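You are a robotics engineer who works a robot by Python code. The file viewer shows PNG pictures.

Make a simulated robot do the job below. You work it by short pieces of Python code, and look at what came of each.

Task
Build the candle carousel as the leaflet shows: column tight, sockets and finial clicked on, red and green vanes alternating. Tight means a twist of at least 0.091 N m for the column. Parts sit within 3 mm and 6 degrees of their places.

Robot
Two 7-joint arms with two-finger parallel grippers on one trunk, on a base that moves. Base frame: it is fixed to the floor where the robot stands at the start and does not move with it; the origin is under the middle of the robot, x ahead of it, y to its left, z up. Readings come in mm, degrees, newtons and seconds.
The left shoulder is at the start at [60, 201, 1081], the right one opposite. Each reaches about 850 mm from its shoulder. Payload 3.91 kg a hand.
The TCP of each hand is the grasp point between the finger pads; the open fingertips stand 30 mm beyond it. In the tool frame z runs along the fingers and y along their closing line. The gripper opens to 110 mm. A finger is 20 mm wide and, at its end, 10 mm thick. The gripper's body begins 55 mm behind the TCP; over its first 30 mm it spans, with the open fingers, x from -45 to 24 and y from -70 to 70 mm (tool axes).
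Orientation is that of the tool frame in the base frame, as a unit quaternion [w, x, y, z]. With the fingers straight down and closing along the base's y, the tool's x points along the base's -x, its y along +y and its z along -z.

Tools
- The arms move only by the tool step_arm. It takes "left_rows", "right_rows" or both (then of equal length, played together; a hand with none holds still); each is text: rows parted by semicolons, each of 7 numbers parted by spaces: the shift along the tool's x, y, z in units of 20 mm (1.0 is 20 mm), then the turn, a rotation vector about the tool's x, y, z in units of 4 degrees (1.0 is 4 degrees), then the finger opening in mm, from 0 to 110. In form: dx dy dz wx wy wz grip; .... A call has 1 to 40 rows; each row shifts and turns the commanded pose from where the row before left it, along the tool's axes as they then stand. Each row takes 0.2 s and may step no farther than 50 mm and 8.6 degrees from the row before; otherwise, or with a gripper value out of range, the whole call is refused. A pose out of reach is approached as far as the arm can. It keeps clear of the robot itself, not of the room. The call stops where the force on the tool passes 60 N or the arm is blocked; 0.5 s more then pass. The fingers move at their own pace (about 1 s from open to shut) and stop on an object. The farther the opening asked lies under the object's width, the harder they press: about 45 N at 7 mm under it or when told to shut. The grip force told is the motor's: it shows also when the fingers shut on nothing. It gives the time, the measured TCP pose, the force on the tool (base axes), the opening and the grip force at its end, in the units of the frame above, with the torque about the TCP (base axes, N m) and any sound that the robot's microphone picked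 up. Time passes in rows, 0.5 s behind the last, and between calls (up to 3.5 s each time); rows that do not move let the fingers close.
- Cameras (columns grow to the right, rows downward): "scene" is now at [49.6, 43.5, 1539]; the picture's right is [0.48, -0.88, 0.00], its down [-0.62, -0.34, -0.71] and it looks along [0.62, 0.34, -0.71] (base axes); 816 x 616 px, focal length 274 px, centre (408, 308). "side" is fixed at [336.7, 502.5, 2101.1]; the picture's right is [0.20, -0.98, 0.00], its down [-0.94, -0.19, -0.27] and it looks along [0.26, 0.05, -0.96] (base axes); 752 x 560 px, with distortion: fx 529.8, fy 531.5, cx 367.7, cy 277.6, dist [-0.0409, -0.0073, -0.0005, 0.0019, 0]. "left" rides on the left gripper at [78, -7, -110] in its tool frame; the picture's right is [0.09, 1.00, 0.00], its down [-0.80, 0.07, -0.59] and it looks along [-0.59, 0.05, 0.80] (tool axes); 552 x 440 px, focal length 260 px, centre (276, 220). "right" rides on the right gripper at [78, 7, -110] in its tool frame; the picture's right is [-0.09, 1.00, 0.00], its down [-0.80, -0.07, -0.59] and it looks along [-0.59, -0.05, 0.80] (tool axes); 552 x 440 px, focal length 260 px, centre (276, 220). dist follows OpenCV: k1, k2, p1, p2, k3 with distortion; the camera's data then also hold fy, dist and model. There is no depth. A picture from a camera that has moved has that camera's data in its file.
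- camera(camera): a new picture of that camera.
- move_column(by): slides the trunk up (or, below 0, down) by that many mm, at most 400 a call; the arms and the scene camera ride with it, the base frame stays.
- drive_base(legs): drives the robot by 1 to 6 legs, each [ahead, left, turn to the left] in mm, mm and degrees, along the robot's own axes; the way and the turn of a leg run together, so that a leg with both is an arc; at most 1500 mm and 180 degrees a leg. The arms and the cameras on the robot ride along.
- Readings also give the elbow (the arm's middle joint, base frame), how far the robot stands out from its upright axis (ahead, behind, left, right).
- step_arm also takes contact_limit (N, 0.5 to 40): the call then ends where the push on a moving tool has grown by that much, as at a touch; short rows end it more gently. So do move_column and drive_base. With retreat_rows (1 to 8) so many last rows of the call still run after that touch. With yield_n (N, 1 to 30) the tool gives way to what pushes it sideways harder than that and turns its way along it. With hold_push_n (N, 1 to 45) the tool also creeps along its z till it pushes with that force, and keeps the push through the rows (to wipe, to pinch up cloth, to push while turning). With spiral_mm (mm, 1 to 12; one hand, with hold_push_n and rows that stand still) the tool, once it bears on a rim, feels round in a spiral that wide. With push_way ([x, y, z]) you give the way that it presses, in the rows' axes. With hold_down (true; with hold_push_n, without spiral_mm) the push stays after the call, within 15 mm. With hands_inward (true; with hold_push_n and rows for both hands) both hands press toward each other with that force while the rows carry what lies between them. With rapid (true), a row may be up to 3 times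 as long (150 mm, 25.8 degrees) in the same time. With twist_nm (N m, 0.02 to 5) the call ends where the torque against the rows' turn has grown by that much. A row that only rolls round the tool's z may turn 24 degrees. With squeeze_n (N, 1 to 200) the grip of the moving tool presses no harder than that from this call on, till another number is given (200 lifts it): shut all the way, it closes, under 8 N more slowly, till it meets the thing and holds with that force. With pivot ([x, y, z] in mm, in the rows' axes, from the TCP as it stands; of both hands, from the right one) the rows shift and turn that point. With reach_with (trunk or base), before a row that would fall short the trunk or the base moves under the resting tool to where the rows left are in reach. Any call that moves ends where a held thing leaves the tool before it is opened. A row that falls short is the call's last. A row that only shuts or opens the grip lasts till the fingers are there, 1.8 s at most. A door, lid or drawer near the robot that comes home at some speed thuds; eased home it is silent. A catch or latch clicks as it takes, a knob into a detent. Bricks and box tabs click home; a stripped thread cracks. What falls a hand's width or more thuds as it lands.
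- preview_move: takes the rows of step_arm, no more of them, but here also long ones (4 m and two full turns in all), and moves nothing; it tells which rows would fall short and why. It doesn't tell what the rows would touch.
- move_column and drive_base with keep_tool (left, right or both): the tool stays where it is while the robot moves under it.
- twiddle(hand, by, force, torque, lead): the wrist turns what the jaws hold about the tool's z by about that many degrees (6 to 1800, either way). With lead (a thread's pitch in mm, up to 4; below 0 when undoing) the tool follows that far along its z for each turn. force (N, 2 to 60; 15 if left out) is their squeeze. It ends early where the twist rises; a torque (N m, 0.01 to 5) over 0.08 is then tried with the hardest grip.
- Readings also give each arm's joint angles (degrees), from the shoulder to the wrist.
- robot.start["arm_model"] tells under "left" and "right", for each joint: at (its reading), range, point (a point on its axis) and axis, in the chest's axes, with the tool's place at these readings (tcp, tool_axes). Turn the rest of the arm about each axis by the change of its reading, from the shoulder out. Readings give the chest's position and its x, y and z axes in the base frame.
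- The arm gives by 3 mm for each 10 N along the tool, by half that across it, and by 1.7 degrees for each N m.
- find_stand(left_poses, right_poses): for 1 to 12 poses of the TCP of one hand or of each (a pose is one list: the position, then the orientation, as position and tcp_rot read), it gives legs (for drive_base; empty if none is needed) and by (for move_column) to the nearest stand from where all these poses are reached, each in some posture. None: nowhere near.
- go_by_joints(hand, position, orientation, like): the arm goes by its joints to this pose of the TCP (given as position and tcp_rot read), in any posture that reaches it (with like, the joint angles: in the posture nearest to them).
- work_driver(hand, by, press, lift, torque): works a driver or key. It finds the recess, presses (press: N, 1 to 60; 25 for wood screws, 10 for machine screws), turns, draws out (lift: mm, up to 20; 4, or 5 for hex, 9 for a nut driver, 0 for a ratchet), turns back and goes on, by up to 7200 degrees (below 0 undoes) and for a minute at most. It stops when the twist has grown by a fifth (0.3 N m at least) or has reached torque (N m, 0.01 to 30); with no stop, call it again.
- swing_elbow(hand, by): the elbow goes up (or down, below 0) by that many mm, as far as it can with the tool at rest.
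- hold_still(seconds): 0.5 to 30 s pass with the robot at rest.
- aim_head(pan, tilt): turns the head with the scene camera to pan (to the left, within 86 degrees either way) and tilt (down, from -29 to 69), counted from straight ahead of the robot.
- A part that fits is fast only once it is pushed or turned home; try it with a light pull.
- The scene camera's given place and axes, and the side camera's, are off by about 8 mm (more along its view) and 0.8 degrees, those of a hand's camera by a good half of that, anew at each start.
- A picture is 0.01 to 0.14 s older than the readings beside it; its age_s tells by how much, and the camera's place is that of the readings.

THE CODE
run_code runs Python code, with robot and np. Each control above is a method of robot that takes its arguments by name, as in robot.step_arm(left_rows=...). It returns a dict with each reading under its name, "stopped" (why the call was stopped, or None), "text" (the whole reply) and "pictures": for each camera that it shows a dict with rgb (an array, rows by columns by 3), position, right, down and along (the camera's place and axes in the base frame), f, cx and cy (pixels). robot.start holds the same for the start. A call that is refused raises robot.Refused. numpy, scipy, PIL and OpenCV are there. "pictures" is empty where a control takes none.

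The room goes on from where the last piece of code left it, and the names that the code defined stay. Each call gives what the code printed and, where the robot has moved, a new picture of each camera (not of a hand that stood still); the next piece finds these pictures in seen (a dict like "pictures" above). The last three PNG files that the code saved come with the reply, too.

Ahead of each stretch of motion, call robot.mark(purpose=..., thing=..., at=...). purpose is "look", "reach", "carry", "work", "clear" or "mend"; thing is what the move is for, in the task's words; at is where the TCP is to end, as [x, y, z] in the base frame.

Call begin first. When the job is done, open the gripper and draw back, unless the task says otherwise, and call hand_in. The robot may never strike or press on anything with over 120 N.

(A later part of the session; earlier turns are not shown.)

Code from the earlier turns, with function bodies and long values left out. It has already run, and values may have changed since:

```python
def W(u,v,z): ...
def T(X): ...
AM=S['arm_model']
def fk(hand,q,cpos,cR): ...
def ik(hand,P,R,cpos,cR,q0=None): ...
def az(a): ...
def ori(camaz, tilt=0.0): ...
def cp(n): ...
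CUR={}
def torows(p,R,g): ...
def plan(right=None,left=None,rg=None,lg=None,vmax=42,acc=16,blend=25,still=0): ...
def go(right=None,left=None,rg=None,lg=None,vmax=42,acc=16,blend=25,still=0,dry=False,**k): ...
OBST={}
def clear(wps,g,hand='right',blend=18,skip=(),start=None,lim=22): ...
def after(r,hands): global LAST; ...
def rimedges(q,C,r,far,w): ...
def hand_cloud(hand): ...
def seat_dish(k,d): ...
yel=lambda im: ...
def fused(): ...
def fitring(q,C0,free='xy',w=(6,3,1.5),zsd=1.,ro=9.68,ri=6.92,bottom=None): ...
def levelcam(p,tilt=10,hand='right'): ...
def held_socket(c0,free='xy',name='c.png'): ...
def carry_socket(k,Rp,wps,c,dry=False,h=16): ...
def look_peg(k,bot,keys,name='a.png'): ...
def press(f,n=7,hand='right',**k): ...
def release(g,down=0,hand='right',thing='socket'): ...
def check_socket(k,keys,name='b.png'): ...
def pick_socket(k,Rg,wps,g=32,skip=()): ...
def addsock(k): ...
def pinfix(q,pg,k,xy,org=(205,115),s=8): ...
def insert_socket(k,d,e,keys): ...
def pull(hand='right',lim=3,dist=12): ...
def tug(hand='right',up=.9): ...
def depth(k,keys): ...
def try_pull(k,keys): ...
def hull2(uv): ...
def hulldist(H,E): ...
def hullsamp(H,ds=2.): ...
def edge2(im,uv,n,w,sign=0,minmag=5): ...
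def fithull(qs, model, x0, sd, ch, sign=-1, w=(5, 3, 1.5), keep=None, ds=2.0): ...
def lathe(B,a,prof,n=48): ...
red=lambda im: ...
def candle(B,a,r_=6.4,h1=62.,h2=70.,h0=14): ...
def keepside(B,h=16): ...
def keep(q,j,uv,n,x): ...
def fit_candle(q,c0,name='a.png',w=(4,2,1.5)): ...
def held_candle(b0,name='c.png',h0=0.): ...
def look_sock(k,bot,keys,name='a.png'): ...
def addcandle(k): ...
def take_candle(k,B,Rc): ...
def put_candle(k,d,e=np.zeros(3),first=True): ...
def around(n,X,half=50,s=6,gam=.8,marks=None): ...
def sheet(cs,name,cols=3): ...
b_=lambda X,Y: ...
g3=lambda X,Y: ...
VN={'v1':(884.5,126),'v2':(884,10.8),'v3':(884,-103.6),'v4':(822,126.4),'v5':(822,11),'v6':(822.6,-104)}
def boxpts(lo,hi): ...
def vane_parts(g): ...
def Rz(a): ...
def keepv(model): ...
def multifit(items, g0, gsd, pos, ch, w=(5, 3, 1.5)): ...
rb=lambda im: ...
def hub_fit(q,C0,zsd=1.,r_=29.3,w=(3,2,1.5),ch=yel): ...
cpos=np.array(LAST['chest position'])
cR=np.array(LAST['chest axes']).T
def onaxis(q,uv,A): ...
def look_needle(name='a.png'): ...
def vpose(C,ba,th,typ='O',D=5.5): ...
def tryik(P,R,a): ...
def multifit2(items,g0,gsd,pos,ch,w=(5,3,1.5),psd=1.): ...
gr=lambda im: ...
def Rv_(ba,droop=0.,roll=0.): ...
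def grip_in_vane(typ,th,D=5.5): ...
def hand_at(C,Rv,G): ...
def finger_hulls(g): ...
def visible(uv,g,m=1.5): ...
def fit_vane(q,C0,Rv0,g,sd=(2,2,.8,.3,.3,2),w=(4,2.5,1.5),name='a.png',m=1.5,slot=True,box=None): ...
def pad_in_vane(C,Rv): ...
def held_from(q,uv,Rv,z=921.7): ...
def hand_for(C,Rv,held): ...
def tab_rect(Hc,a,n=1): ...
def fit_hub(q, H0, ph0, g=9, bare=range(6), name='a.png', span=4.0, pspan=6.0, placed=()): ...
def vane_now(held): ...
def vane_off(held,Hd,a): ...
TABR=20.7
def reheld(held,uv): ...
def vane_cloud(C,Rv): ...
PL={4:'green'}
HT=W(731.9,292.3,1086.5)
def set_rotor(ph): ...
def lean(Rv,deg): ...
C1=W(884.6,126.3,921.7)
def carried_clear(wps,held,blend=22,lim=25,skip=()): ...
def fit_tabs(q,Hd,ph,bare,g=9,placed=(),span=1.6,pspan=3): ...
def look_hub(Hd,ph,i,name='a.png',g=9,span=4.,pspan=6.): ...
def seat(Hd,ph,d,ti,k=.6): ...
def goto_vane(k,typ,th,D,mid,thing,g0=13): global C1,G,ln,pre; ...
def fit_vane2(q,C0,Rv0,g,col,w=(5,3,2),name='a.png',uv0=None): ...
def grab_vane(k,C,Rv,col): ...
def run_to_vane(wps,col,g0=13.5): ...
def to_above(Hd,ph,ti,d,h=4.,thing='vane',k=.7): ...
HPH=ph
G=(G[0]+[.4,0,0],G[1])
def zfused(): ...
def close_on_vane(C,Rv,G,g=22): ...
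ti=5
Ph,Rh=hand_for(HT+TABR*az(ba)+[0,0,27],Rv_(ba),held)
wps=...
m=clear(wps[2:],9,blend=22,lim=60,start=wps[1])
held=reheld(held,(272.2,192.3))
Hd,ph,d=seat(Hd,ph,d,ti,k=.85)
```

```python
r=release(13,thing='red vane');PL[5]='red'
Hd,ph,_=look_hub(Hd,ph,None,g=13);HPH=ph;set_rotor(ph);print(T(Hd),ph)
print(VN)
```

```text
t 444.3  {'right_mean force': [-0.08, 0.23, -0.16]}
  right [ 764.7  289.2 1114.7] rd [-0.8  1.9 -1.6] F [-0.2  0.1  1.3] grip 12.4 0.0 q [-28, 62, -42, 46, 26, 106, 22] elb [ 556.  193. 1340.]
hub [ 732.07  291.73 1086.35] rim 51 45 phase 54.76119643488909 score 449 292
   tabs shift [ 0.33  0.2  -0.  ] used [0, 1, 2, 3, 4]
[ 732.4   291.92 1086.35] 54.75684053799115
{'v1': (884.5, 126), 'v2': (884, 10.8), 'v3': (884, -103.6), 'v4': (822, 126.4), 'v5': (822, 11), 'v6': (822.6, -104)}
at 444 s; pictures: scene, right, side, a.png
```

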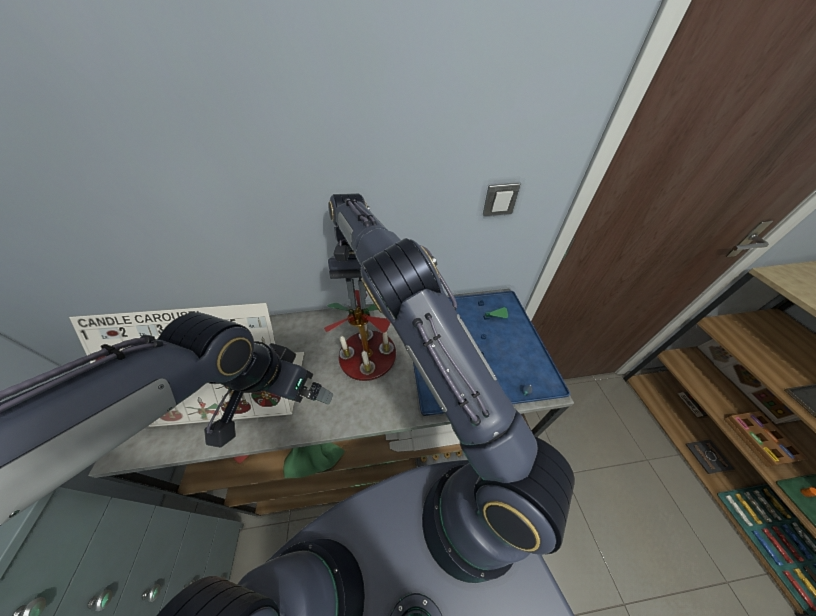

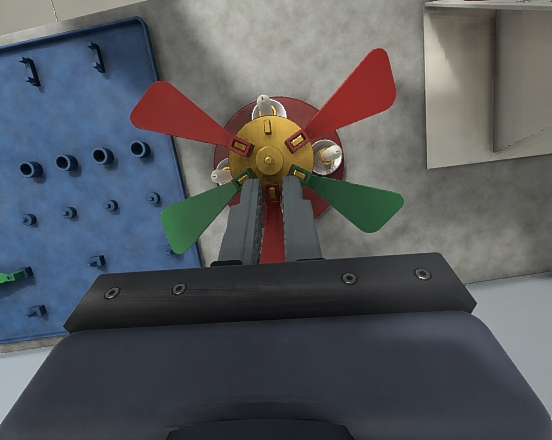

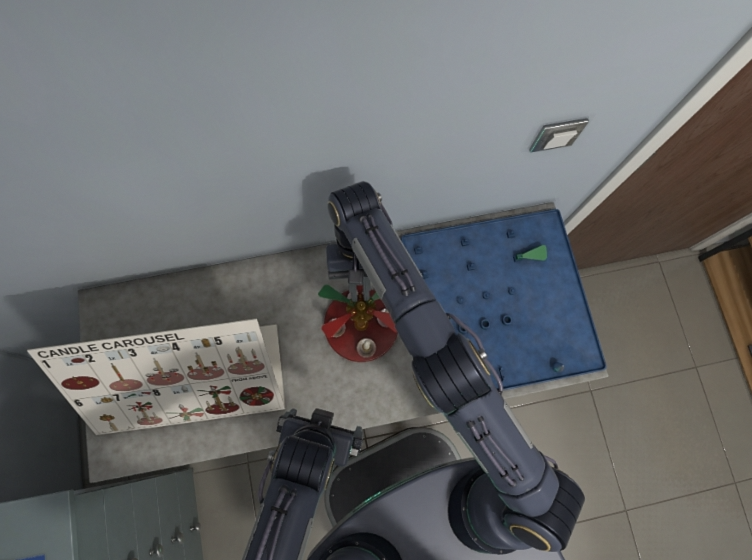

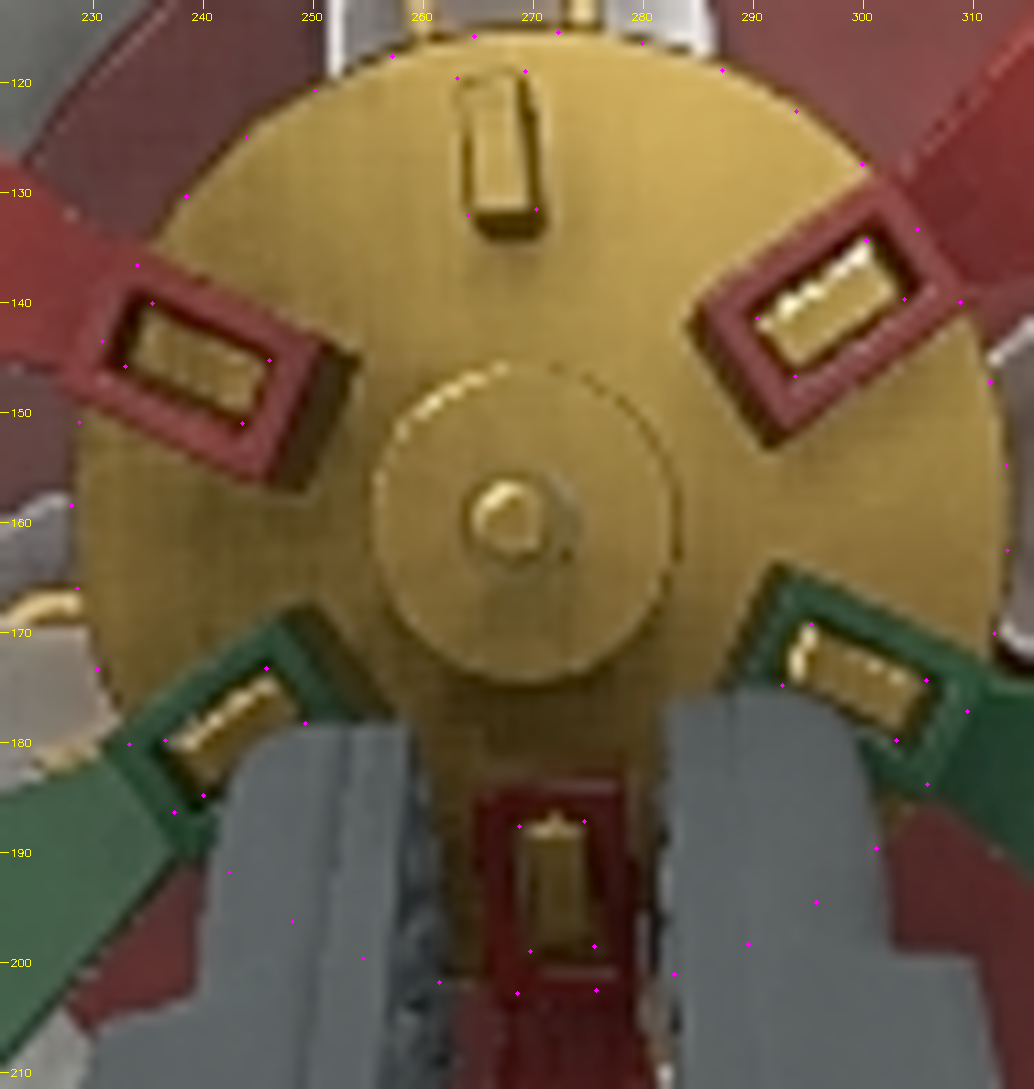

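```python
print(np.array(AM['right']['range']))
mid=[(W(775,200,1175),ori(160,-22)),(W(800,20,1100),ori(112,-28))]
wps,mn=goto_vane('v6','O',32,4.5,mid,'green vane')
Pg,Rg=hand_at(C1,Rv_(270,3),G)
heldp=(Rg.T@(C1-Pg),Rg.T@Rv_(270,3))
ba=HPH+120
Ph,Rh=hand_for(HT+TABR*az(ba)+[0,0,27],Rv_(ba),heldp);print(T(Pg),T(Ph))
def pv(w):
    Ps=np.array([CUR['right'][0]]+[x[0] for x in w]);Rs=np.array([CUR['right'][1]]+[x[1] for x in w])
    print(robot.preview_move(right_rows='; '.join(torows(Ps,Rs,13)))['text'])
short=[(Pg+[0,0,40],Rg),(W(780,20,1090),ori(60,-30)),(W(720,180,1165),ori(20,-30)),(Ph+[0,0,25],Rh),(Ph,Rh),(Ph-[0,0,27],Rh)]
pv(wps+[(Pg,Rg)]+short)
long_=[(Pg+[0,0,40],Rg),(W(780,-20,1080),ori(135,-15)),(W(750,60,1140),ori(200,-8)),(W(720,140,1170),ori(265,-12)),(W(700,220,1175),ori(320,-25)),(Ph+[0,0,25],Rh),(Ph,Rh),(Ph-[0,0,27],Rh)]
pv(wps+[(Pg,Rg)]+long_)
for q7 in (160,-150):
    qq,e=ik('right',Ph,Rh,cpos,cR,np.r_[-28,60,-42,70,20,60,q7]);pts=fk('right',qq,cpos,cR)[2];print(qq.round(),round(e,1),T(pts[3]).round(),T(pts[5]).round())
```

```text
[[-129.  129.]
 [ -84.  118.]
 [-147.  147.]
 [   2.  152.]
 [-164.  164.]
 [-115.  115.]
 [-172.  172.]]
clear {'hub': (30.3, 'finger-1', 0.0), 'v6': (21.7, 'finger+1', 1.0), 'switch': (39.6, 'wrist', 0.61), 't4': (37.2, 'finger-1', 0.0), 't0': (39.5, 'finger+1', 0.0), 't5': (36.7, 'finger+1', 0.0)}
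clear {'wall': (37.2, 'wrist', 0.0)}
17 rows; every row is in reach
[ 822.6  -120.69  947.95] [ 696.06  295.59 1140.59]
right hand would fall short: row 12 (row 12: the arm would meet the other arm; short by 23.0 mm and 0.0 degrees; another posture of the arm reaches the last pose; with reach_with the robot looks for a place from which the rows are in reach)
every row is in reach
[ -76.  102. -121.  103.   82.   82.  169.] 0.0 [ 314.  390. 1191.] [ 588.  305. 1314.]
[ -81.   48.  -69.  103.    6.   38. -142.] 0.0 [ 320.  213. 1444.] [ 588.  305. 1314.]
at 444 s; pictures: scene, side
```

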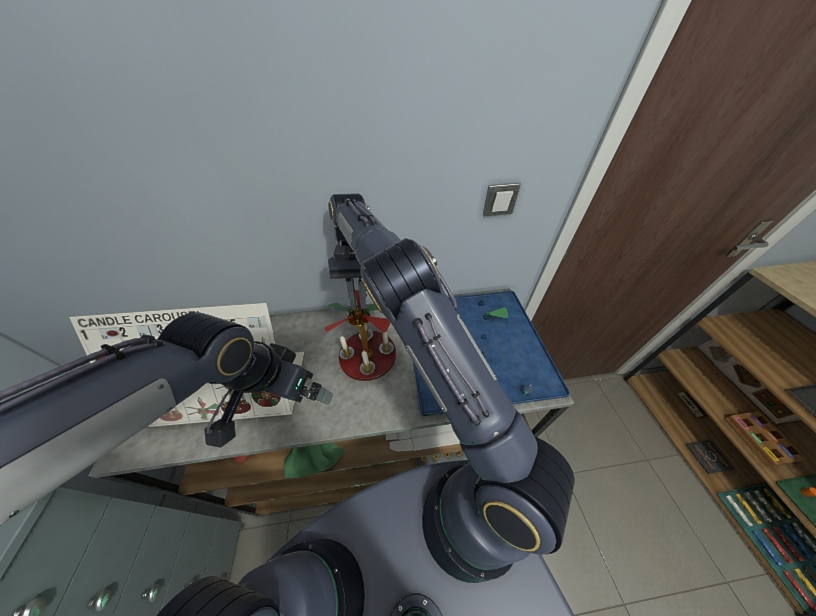

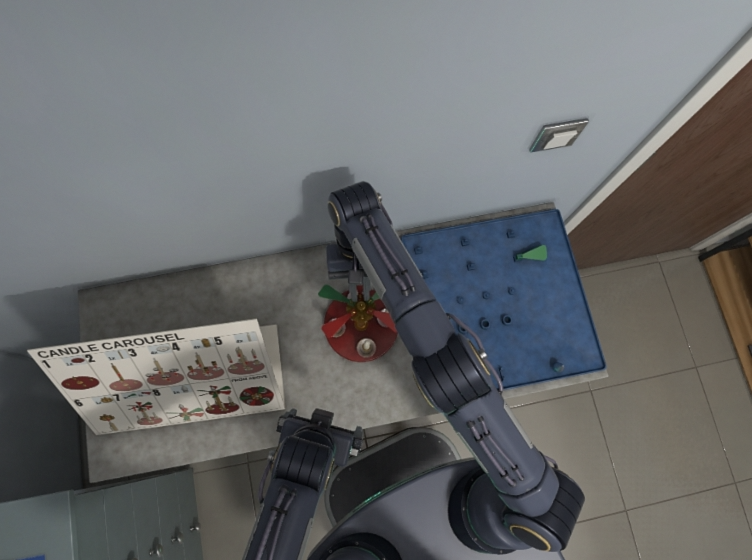

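```python
mid=[(W(755,195,1172),ori(158,-24)),(W(778,20,1085),ori(110,-30))]
wps,mn=goto_vane('v6','O',32,4.5,mid,'green vane')
if mn>15: C,Rv=run_to_vane(wps,'green',13)
```

```text
clear {'hub': (30.1, 'finger+1', 0.01), 'v6': (21.7, 'finger+1', 1.0), 't4': (37.2, 'finger-1', 0.01), 't0': (39.5, 'finger+1', 0.0), 't5': (36.7, 'finger+1', 0.0)}
clear {'wall': (37.2, 'wrist', 0.0)}
17 rows; every row is in reach
t 449.2  {'right_mean force': [-0.03, 0.04, 0.08]}
  right [ 822.5 -120.7  971.2] rd [ 1.1  1.6 -1. ] F [-0.1  0.1 -0.3] grip 21.3 0.0 q [24, 58, -49, 54, 55, 90, 41] elb [ 615.  -44. 1273.]
   err [-0.1 -0.  -0.8] [ 0.02  0.09 -0.16]
vane d [ 0.57 -3.24  0.21] 103 88 px [269.9 195.8]
[ 819.36 -104.57  921.67]
at 449 s; pictures: scene, right, side, a.png
```

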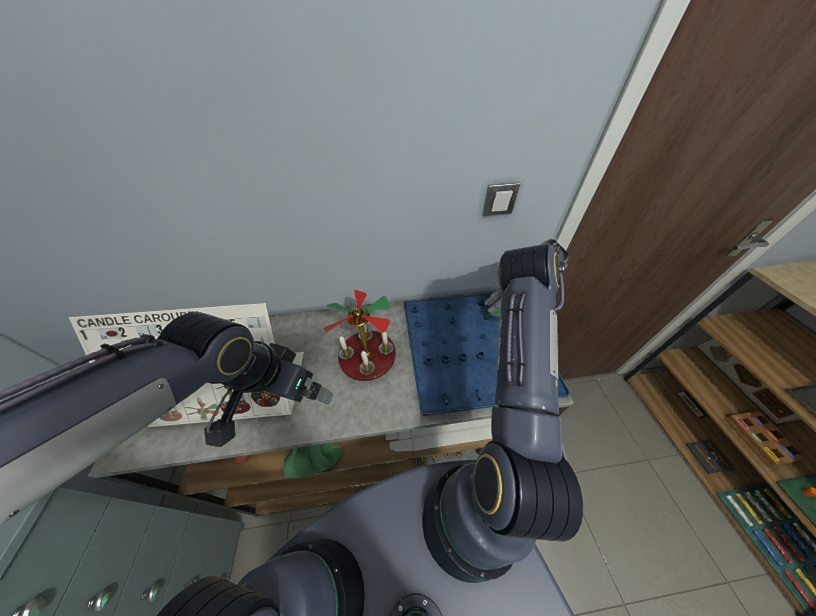

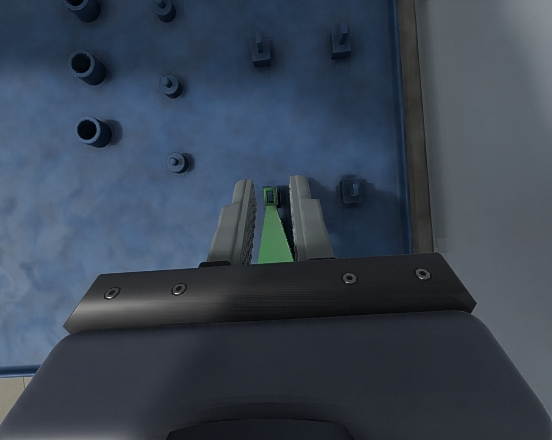

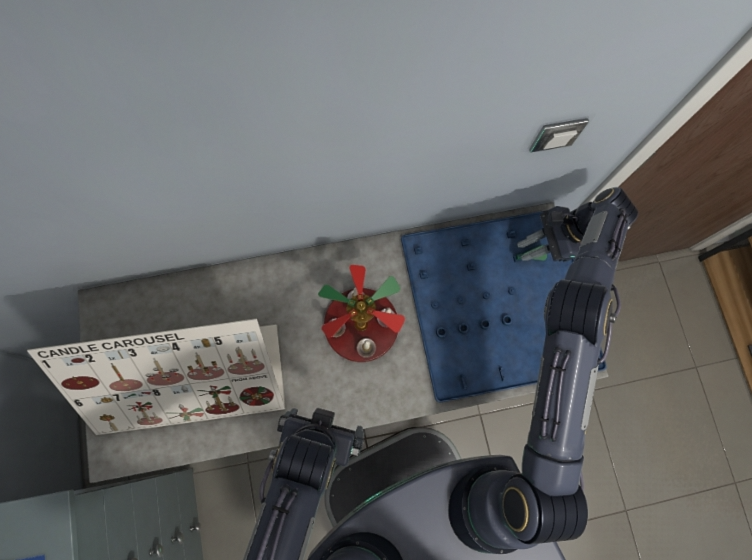

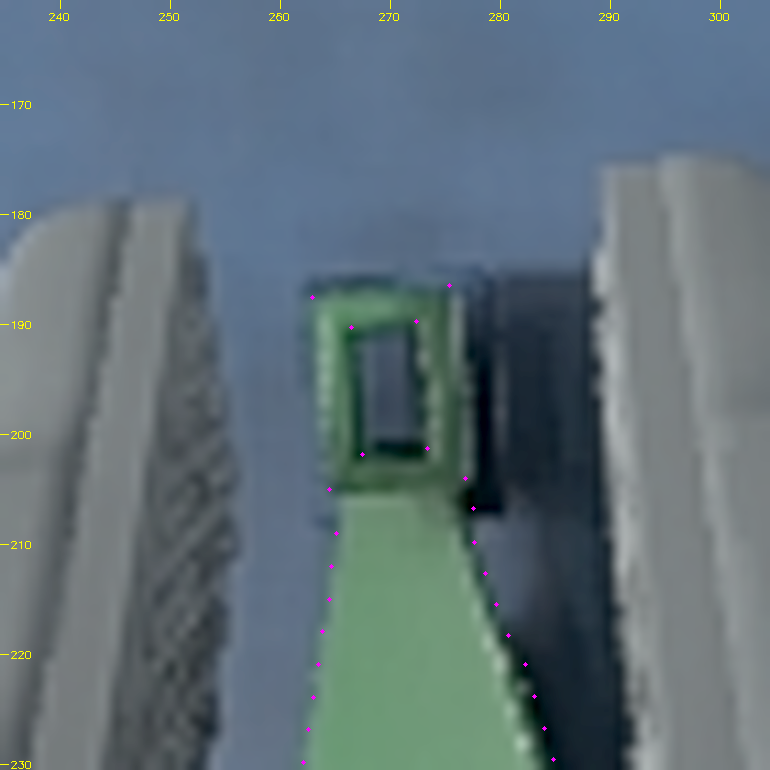

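```python
G=(G[0]+[.3,0,0],G[1])
C,Rv=grab_vane('v6',C,Rv,'green')
```

```text
t 450.8  {'right_mean force': [-0.09, 0.07, -0.07]}
  right [ 819.2 -121.   948.6] rd [ 0.6  1.2 -0.7] F [-0.5  0.2 -1. ] grip 21.3 0.1 q [24, 60, -50, 54, 56, 89, 38] elb [ 622.  -38. 1263.]
   err [-0.2  0.6  0.7] [ 0.04 -0.42  0.14]
vane d [-0.18  0.42 -0.18] 110 82 px [273.  192.4]
pad corner in vane [ 6.25 -0.44 -3.82] yaw -0.34 roll 0.4
trim [ 0.6 -0.4 -1. ]
t 452.1  
  right [ 821.3 -121.1  947.9] rd [-0.7  1.5 -0.6] F [-0.6  0.4  1.1] grip 8.3 29.2 q [24, 61, -50, 53, 56, 89, 39] elb [ 623.  -44. 1260.]
   z aim 947.9 fused 948.3
at 452 s; pictures: scene, right, side, b.png, c.png
```

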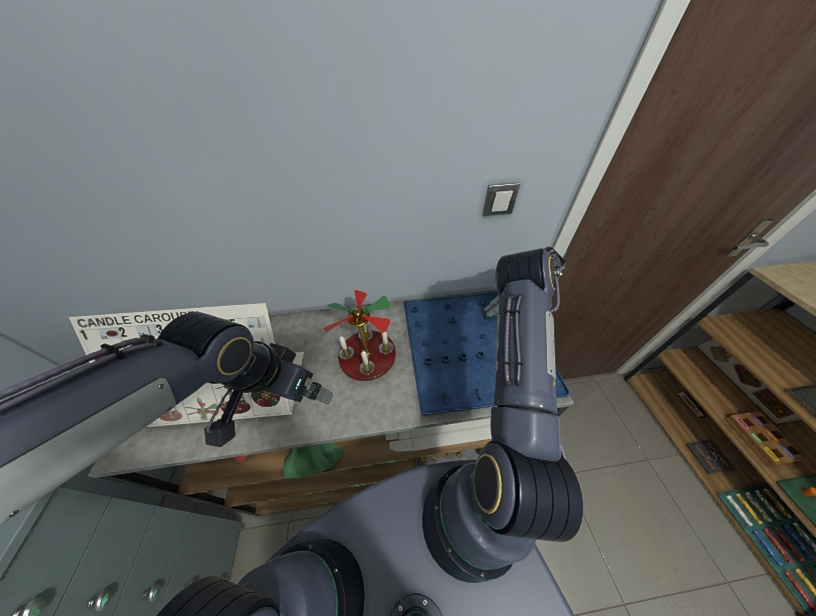

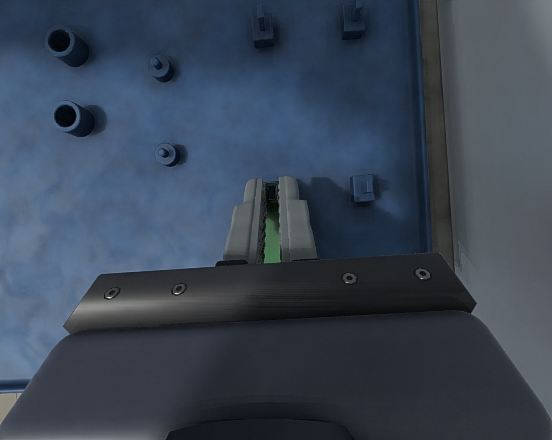

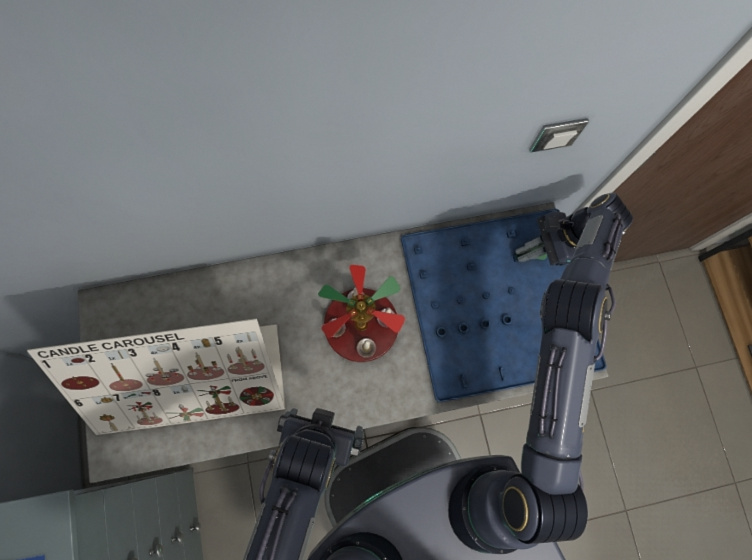

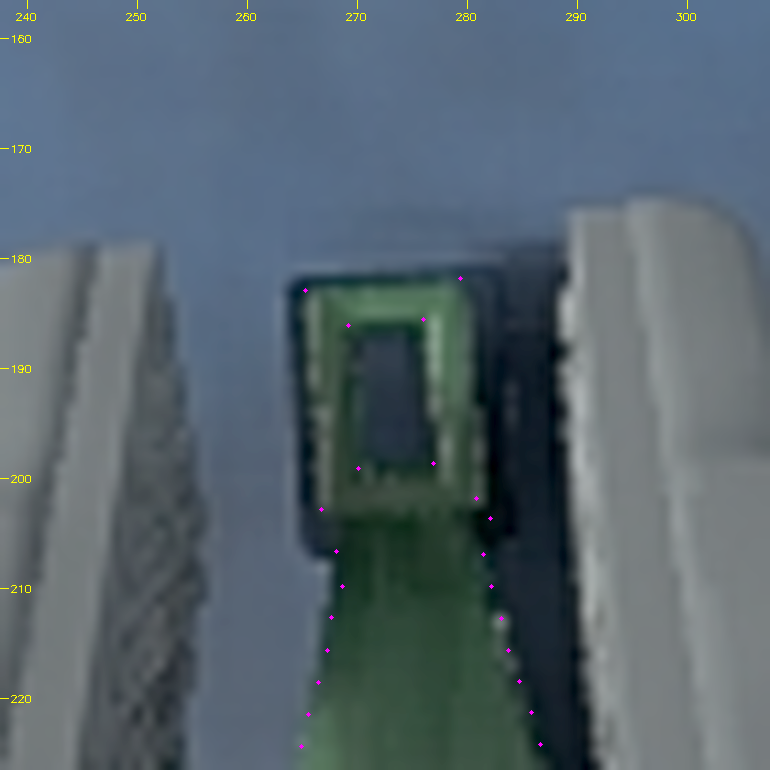

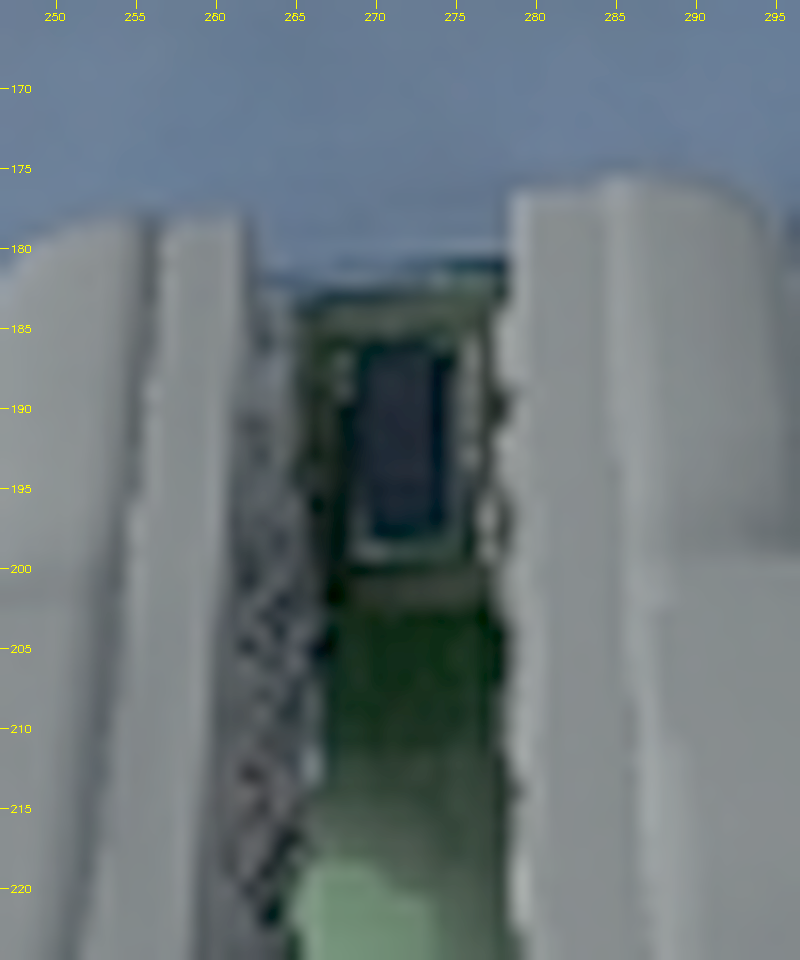

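```python
held=held_from(cp('v6c'),(272.1,192.4),Rv_(270,3)); OBST.pop('v6',None); ti=2
ba=HPH+60*ti
Ph,Rh=hand_for(HT+TABR*az(ba)+[0,0,29],Rv_(ba),held);print(T(Ph))
P,R=CUR['right']
wps=[(P+[0,0,30],R),(W(785,-70,1040),ori(130,-24)),(W(730,10,1120),ori(190,-17)),(W(700,110,1165),ori(255,-18)),(W(690,210,1175),ori(315,-26)),(Ph+[0,0,22],Rh),(Ph,Rh)]
clear(wps,9,blend=30,lim=50);carried_clear(wps,held,blend=30,lim=40)
for vm in (46,):
    kw,sm=plan(wps,None,None,None,vm,11,30,1);print(len(kw['right_rows'].split(';')))
    try: print(robot.preview_move(**kw)['text'])
    except Exception as e: print(e)
qq=np.array(LAST['right_joint angles'],float)
for p_,R_ in list(zip(*sm['right']))[::3]:
    qq,e=ik('right',p_,R_,cpos,cR,qq);pts=fk('right',qq,cpos,cR)[2];print(T(p_).round(),qq.round(),round(e,1),T(pts[3]).round(),T(pts[5]).round())
ql=np.array(LAST['left_joint angles'],float);pts=fk('left',ql,cpos,cR)[2];print('left',T(pts[3]).round(),T(pts[5]).round())
```

```text
held C [-1.54 -0.08 31.04]
[ 696.1   295.51 1142.58]
clear {'column': (31.9, 'finger+1', 1.0), 'lefthand': (39.5, 'wrist', 1.0), 'hub': (21.2, 'finger+1', 1.0), 'switch': (37.2, 'wrist', 0.15), 't4': (39.8, 'finger+1', 1.0), 't3': (29.4, 'finger+1', 1.0), 't0': (39.8, 'finger-1', 1.0), 't1': (28.4, 'finger-1', 1.0), 't5': (45.1, 'finger-1', 1.0)}
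carried {'column': (19.9, 1.0), 'hub': (13.9, 1.0), 't4': (32.1, 1.0), 't3': (21.5, 1.0), 't0': (32.1, 1.0), 't1': (21.5, 1.0), 't5': (36.5, 1.0)}
38
every row is in reach
[ 821. -121.  948.] [ 25.  61. -49.  53.  56.  90.  39.] 0.0 [ 623.  -44. 1256.] [ 822. -239. 1115.]
[ 817. -115.  985.] [ 22.  58. -51.  54.  53.  93.  38.] 0.0 [ 617.  -34. 1280.] [ 826. -229. 1155.]
[ 796.  -85. 1021.] [ 12.  53. -54.  58.  40.  93.  22.] 0.0 [ 607.    7. 1317.] [ 838. -169. 1204.]
[ 773.  -53. 1057.] [  0.  48. -55.  65.  27.  91.   7.] 0.0 [ 582.   43. 1358.] [ 835. -103. 1246.]
[ 751.  -20. 1090.] [-11.  42. -54.  72.  15.  88.  -8.] 0.0 [ 546.   66. 1396.] [ 817.  -38. 1283.]
[ 729.   14. 1122.] [-22.  35. -52.  80.   2.  85. -21.] 0.0 [ 501.   76. 1430.] [ 788.   26. 1318.]
[ 717.   52. 1139.] [-30.  32. -47.  83.  -7.  84. -33.] 0.0 [ 474.   81. 1445.] [ 766.   89. 1334.]
[ 706.   90. 1156.] [-36.  29. -42.  87. -15.  82. -46.] 0.0 [ 449.   78. 1457.] [ 735.  146. 1351.]
[ 698.  130. 1167.] [-42.  27. -37.  90. -22.  80. -58.] 0.0 [ 431.   78. 1464.] [ 699.  199. 1360.]
[ 694.  171. 1171.] [-47.  26. -32.  94. -29.  75. -70.] 0.0 [ 419.   80. 1468.] [ 661.  244. 1360.]
[ 690.  214. 1175.] [-50.  25. -27.  97. -36.  69. -84.] 0.0 [ 410.   78. 1470.] [ 624.  276. 1358.]
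[ 694.  267. 1168.] [-51.  26. -22. 100. -42.  58. -96.] 0.0 [ 409.   82. 1470.] [ 596.  298. 1345.]
[ 696.  295. 1150.] [ -50.   27.  -19.  102.  -45.   49. -103.] 0.0 [ 415.   89. 1468.] [ 587.  305. 1324.]
left [ 212.  549. 1467.] [ 471.  422. 1348.]
at 452 s; pictures: scene, side
```

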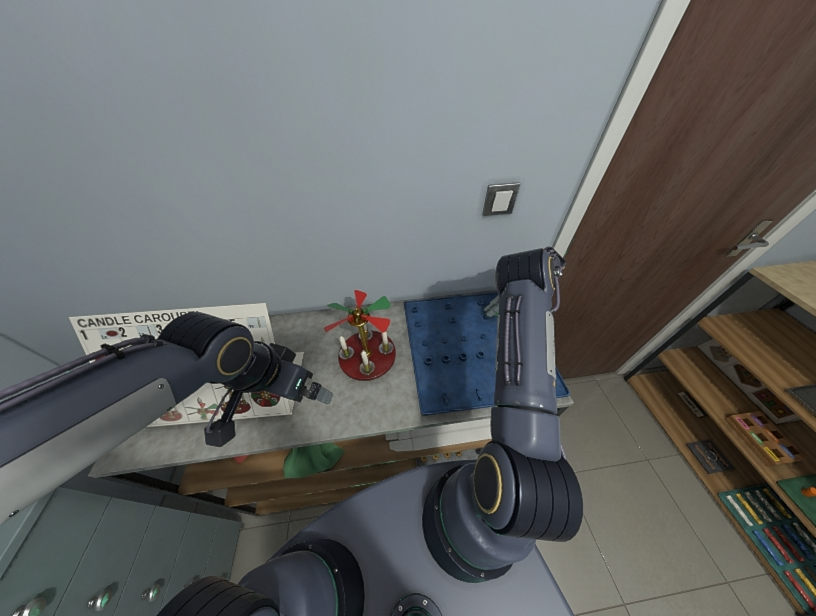

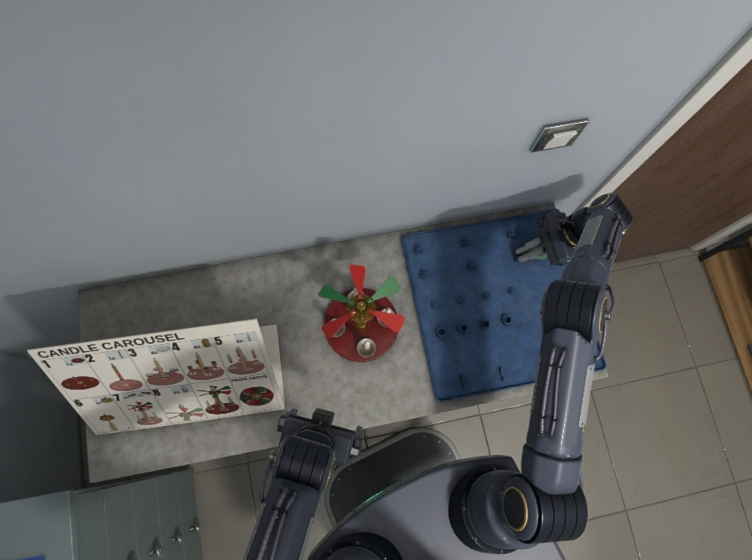

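```python
wps=[(P+[0,0,30],R),(W(765,-75,1035),ori(130,-24)),(W(720,10,1120),ori(190,-17)),(W(700,110,1165),ori(255,-18)),(W(690,210,1175),ori(315,-26)),(Ph+[0,0,22],Rh),(Ph,Rh)]
m=min(clear(wps,9,blend=30,lim=50),carried_clear(wps,held,blend=30,lim=20))
kw,sm=plan(wps,None,None,None,46,9,30,1);n=len(kw['right_rows'].split(';'));tx=robot.preview_move(**kw)['text'];print(n,tx)
if m>10 and 'every row' in tx:
    robot.mark(purpose='carry',thing='green vane',at=(Ph-[0,0,29]).tolist())
    r=go(right=wps,blend=30,vmax=46,acc=9,still=1)
    Hd,ph,d=look_hub(HT,HPH,ti);print(T(Hd),ph)
```

```text
clear {'column': (31.9, 'finger+1', 1.0), 'lefthand': (39.5, 'wrist', 1.0), 'hub': (21.2, 'finger+1', 1.0), 't4': (39.8, 'finger+1', 1.0), 't3': (29.4, 'finger+1', 1.0), 't0': (39.8, 'finger-1', 1.0), 't1': (28.4, 'finger-1', 1.0), 't5': (45.1, 'finger-1', 1.0)}
carried {'column': (19.9, 1.0), 'hub': (13.9, 1.0)}
39 every row is in reach
t 460.8  
  right [ 695.3  297.5 1140.1] rd [-0.9  0.2 -1.9] F [-0.1  0.1 -1. ] grip 8.2 29.0 q [-52, 29, -22, 103, -45, 47, -102] elb [ 408.  100. 1468.]
   err [-0.8  2.  -2.5] [-0.45 -0.17  0.19]
hub [ 732.72  292.24 1086.44] rim 38 33 phase 55.25684053799115 score 298 178
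   tabs shift [0.54 0.08 0.21] used [0, 1, 3, 4, 5]
   tab from block foot: out -2.20 side 1.81 down 12.61; roll 0.4 droop 0.2 yaw -0.5
[ 733.26  292.32 1086.44] 55.468831355327495
at 461 s; pictures: scene, right, side, a.png
```

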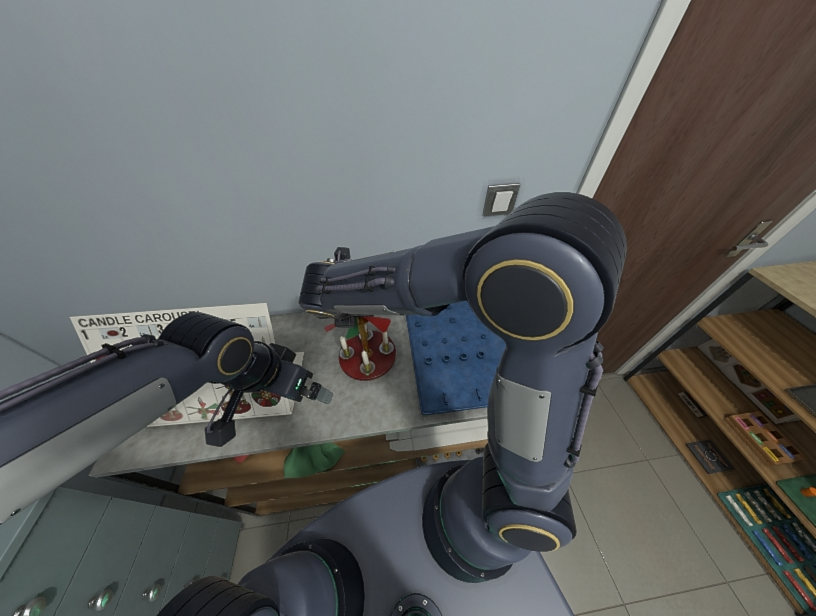

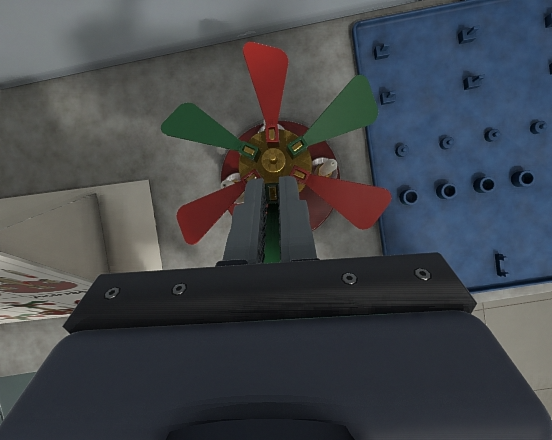

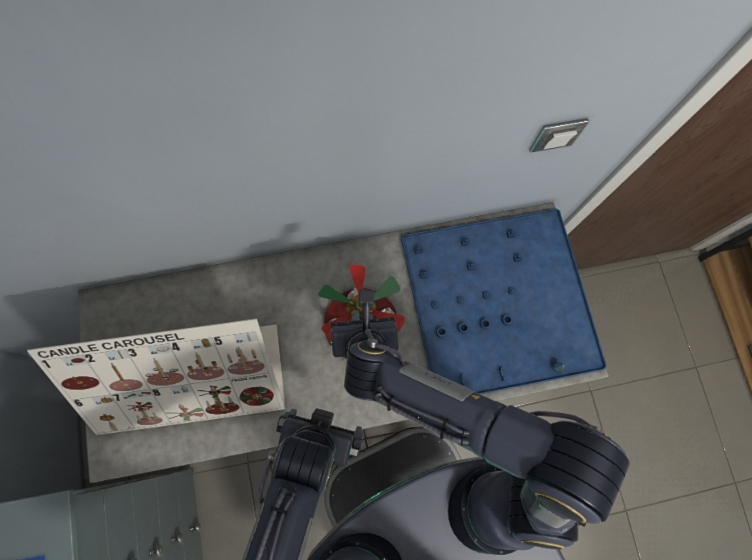

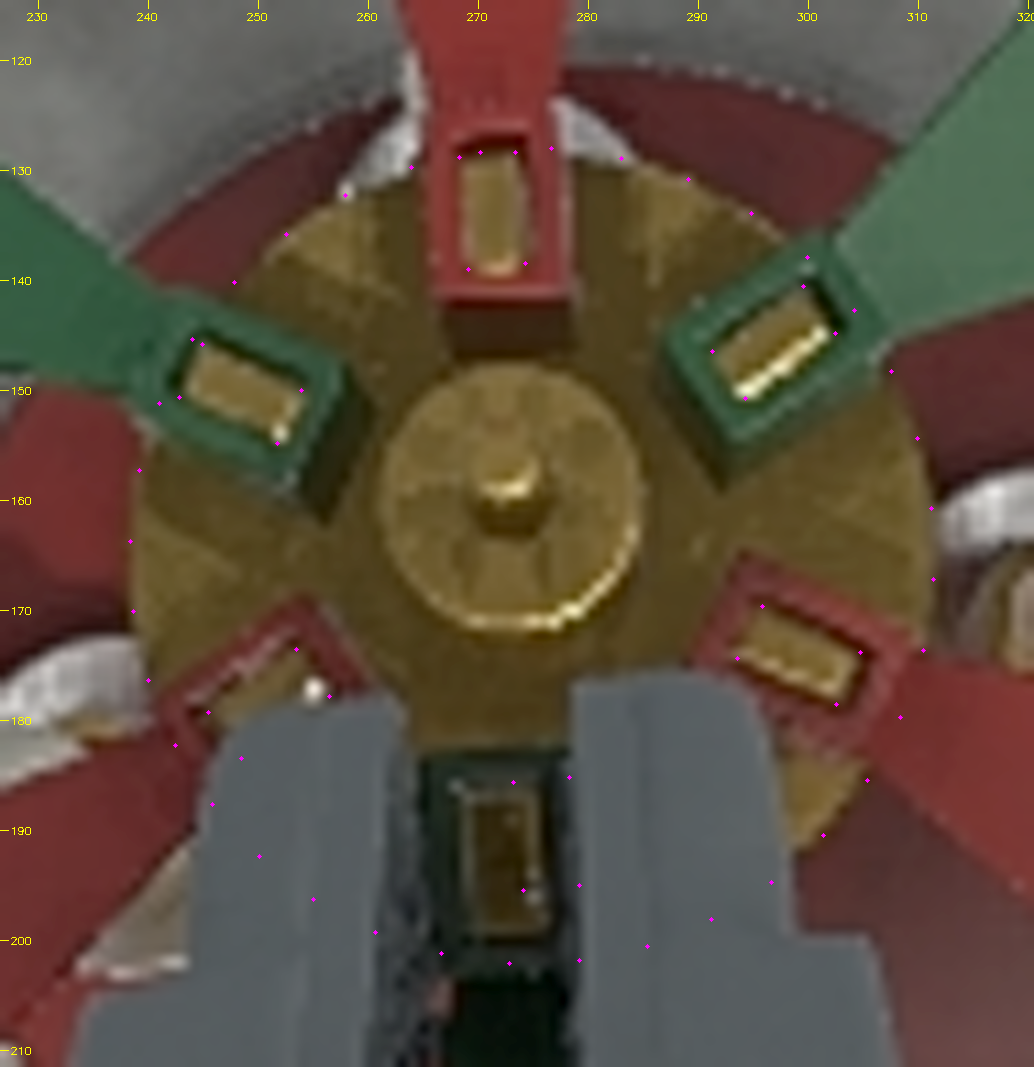

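```python
held=reheld(held,(272.1,192.7))
d=vane_off(held,Hd,ph+60*ti)
Hd,ph,d=to_above(Hd,ph,ti,d,thing='green vane',k=.85);print(T(Hd),ph)
```

```text
held C [-1.7  -0.09 30.93]
   tab from block foot: out -2.39 side 1.83 down 12.61; roll 0.4 droop 0.2 yaw -0.5
t 461.9  {'right_mean force': [-0.25, 0.18, -0.27]}
  right [ 696.   295.3 1132.3] rd [-0.2  0.4 -1. ] F [ 0.1 -0.1 -0.1] grip 8.2 28.6 q [-51, 30, -23, 105, -46, 45, -101] elb [ 413.  103. 1471.]
   err [-1.3 -0.   0.8] [ 0.01 -0.21  0.02]
hub [ 732.51  292.46 1086.5 ] rim 38 31 phase 56.468831355327495 score 326 297
   tabs shift [ 0.26  0.05 -1.18] used [0, 3, 4, 5]
   tab from block foot: out -0.98 side -0.04 down 4.81; roll -0.0 droop 0.2 yaw 0.2
[ 732.78  292.51 1086.5 ] 55.29265030005341
at 462 s; pictures: scene, right, side, a.png
```

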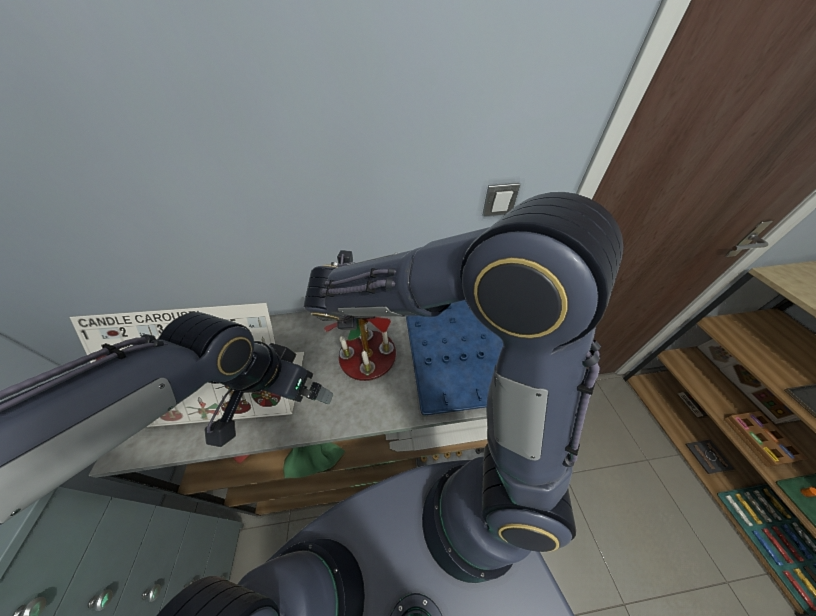

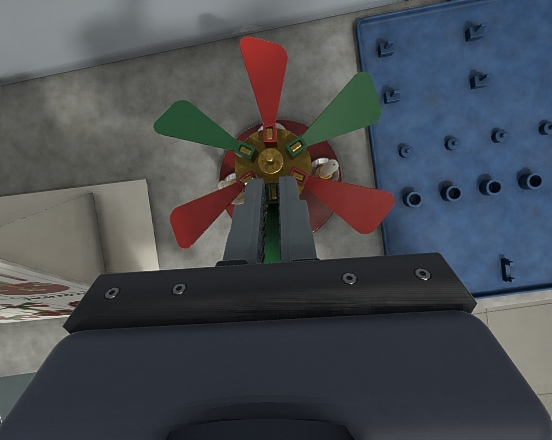

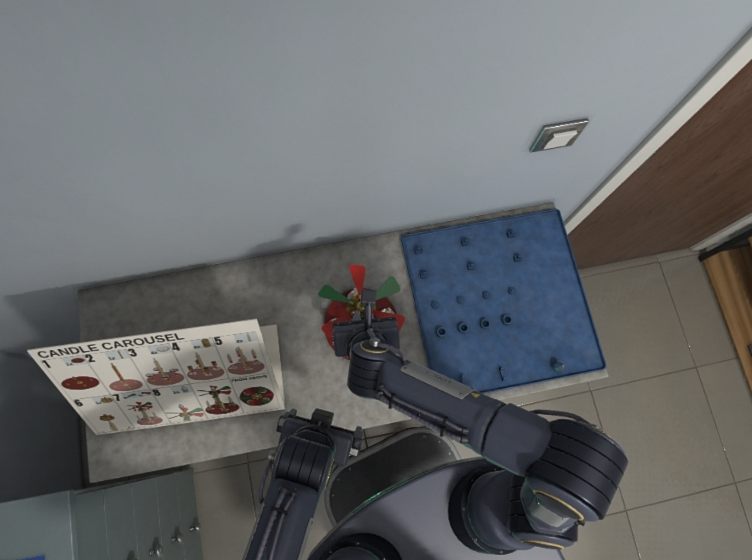

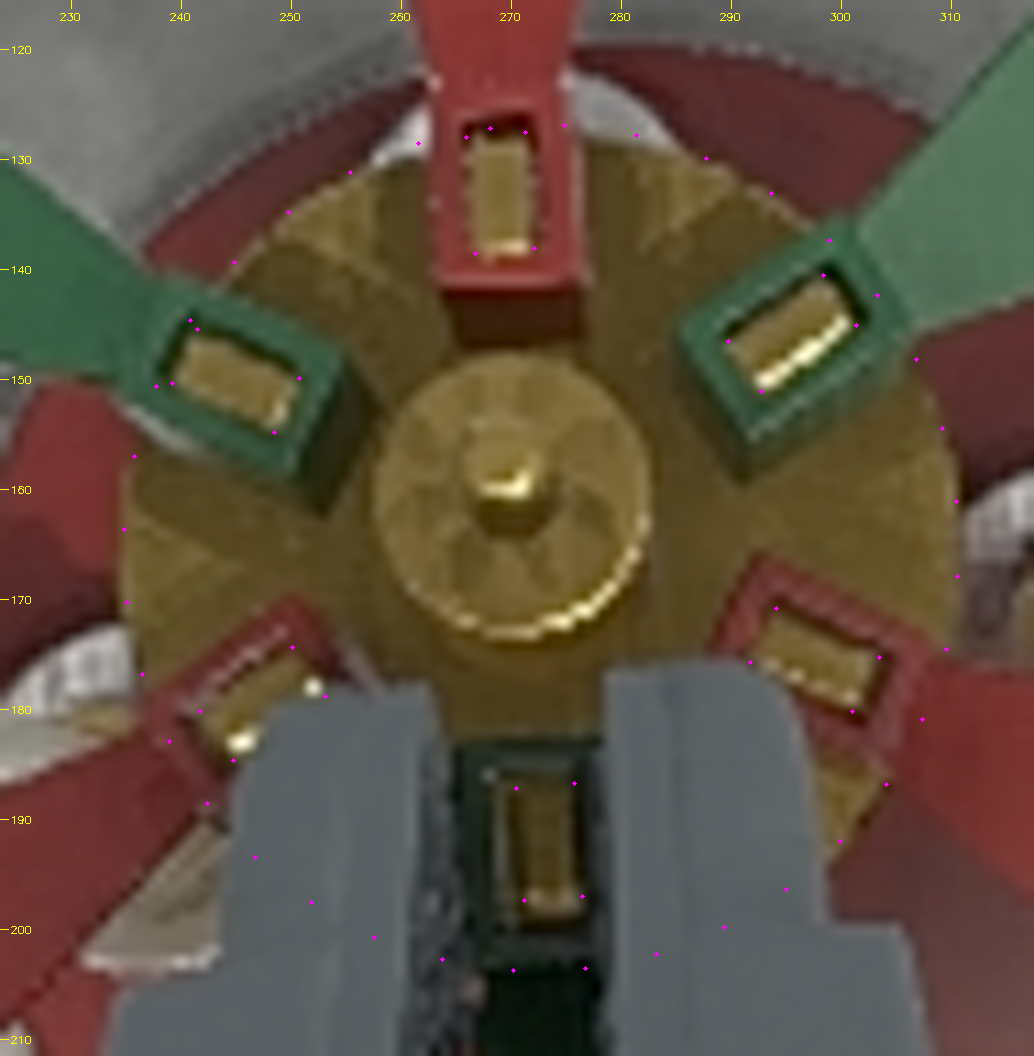

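```python
robot.mark(purpose='carry',thing='green vane',at=(CUR['right'][0]-[0,0,18]).tolist())
Hd,ph,d=seat(Hd,ph,d,ti,k=.75);print(T(Hd),ph)
```

```text
t 464.8 STOP stopped in row 12 (right hand): the force on the tool changed by as much as was asked; the commanded pose now  
  right [ 697.6  293.4 1114.5] rd [-0.8  1.6 -2. ] F [-0.8  0.1 -0.1] grip 8.2 28.7 q [-51, 31, -23, 106, -47, 42, -99] elb [ 417.  111. 1465.]
   sank 17.8 of 23.207311204880988
hub [ 733.78  291.41 1086.49] rim 42 36 phase 57.29265030005341 score 417 310
   tabs shift [-0.5   0.06  0.32] used [0, 1, 3, 4, 5]
   tab from block foot: out 0.22 side -0.09 down -12.99; roll 0.1 droop 0.3 yaw -2.2
[ 733.28  291.47 1086.49] 57.607776905659684
at 465 s; pictures: scene, right, side, b.png
```

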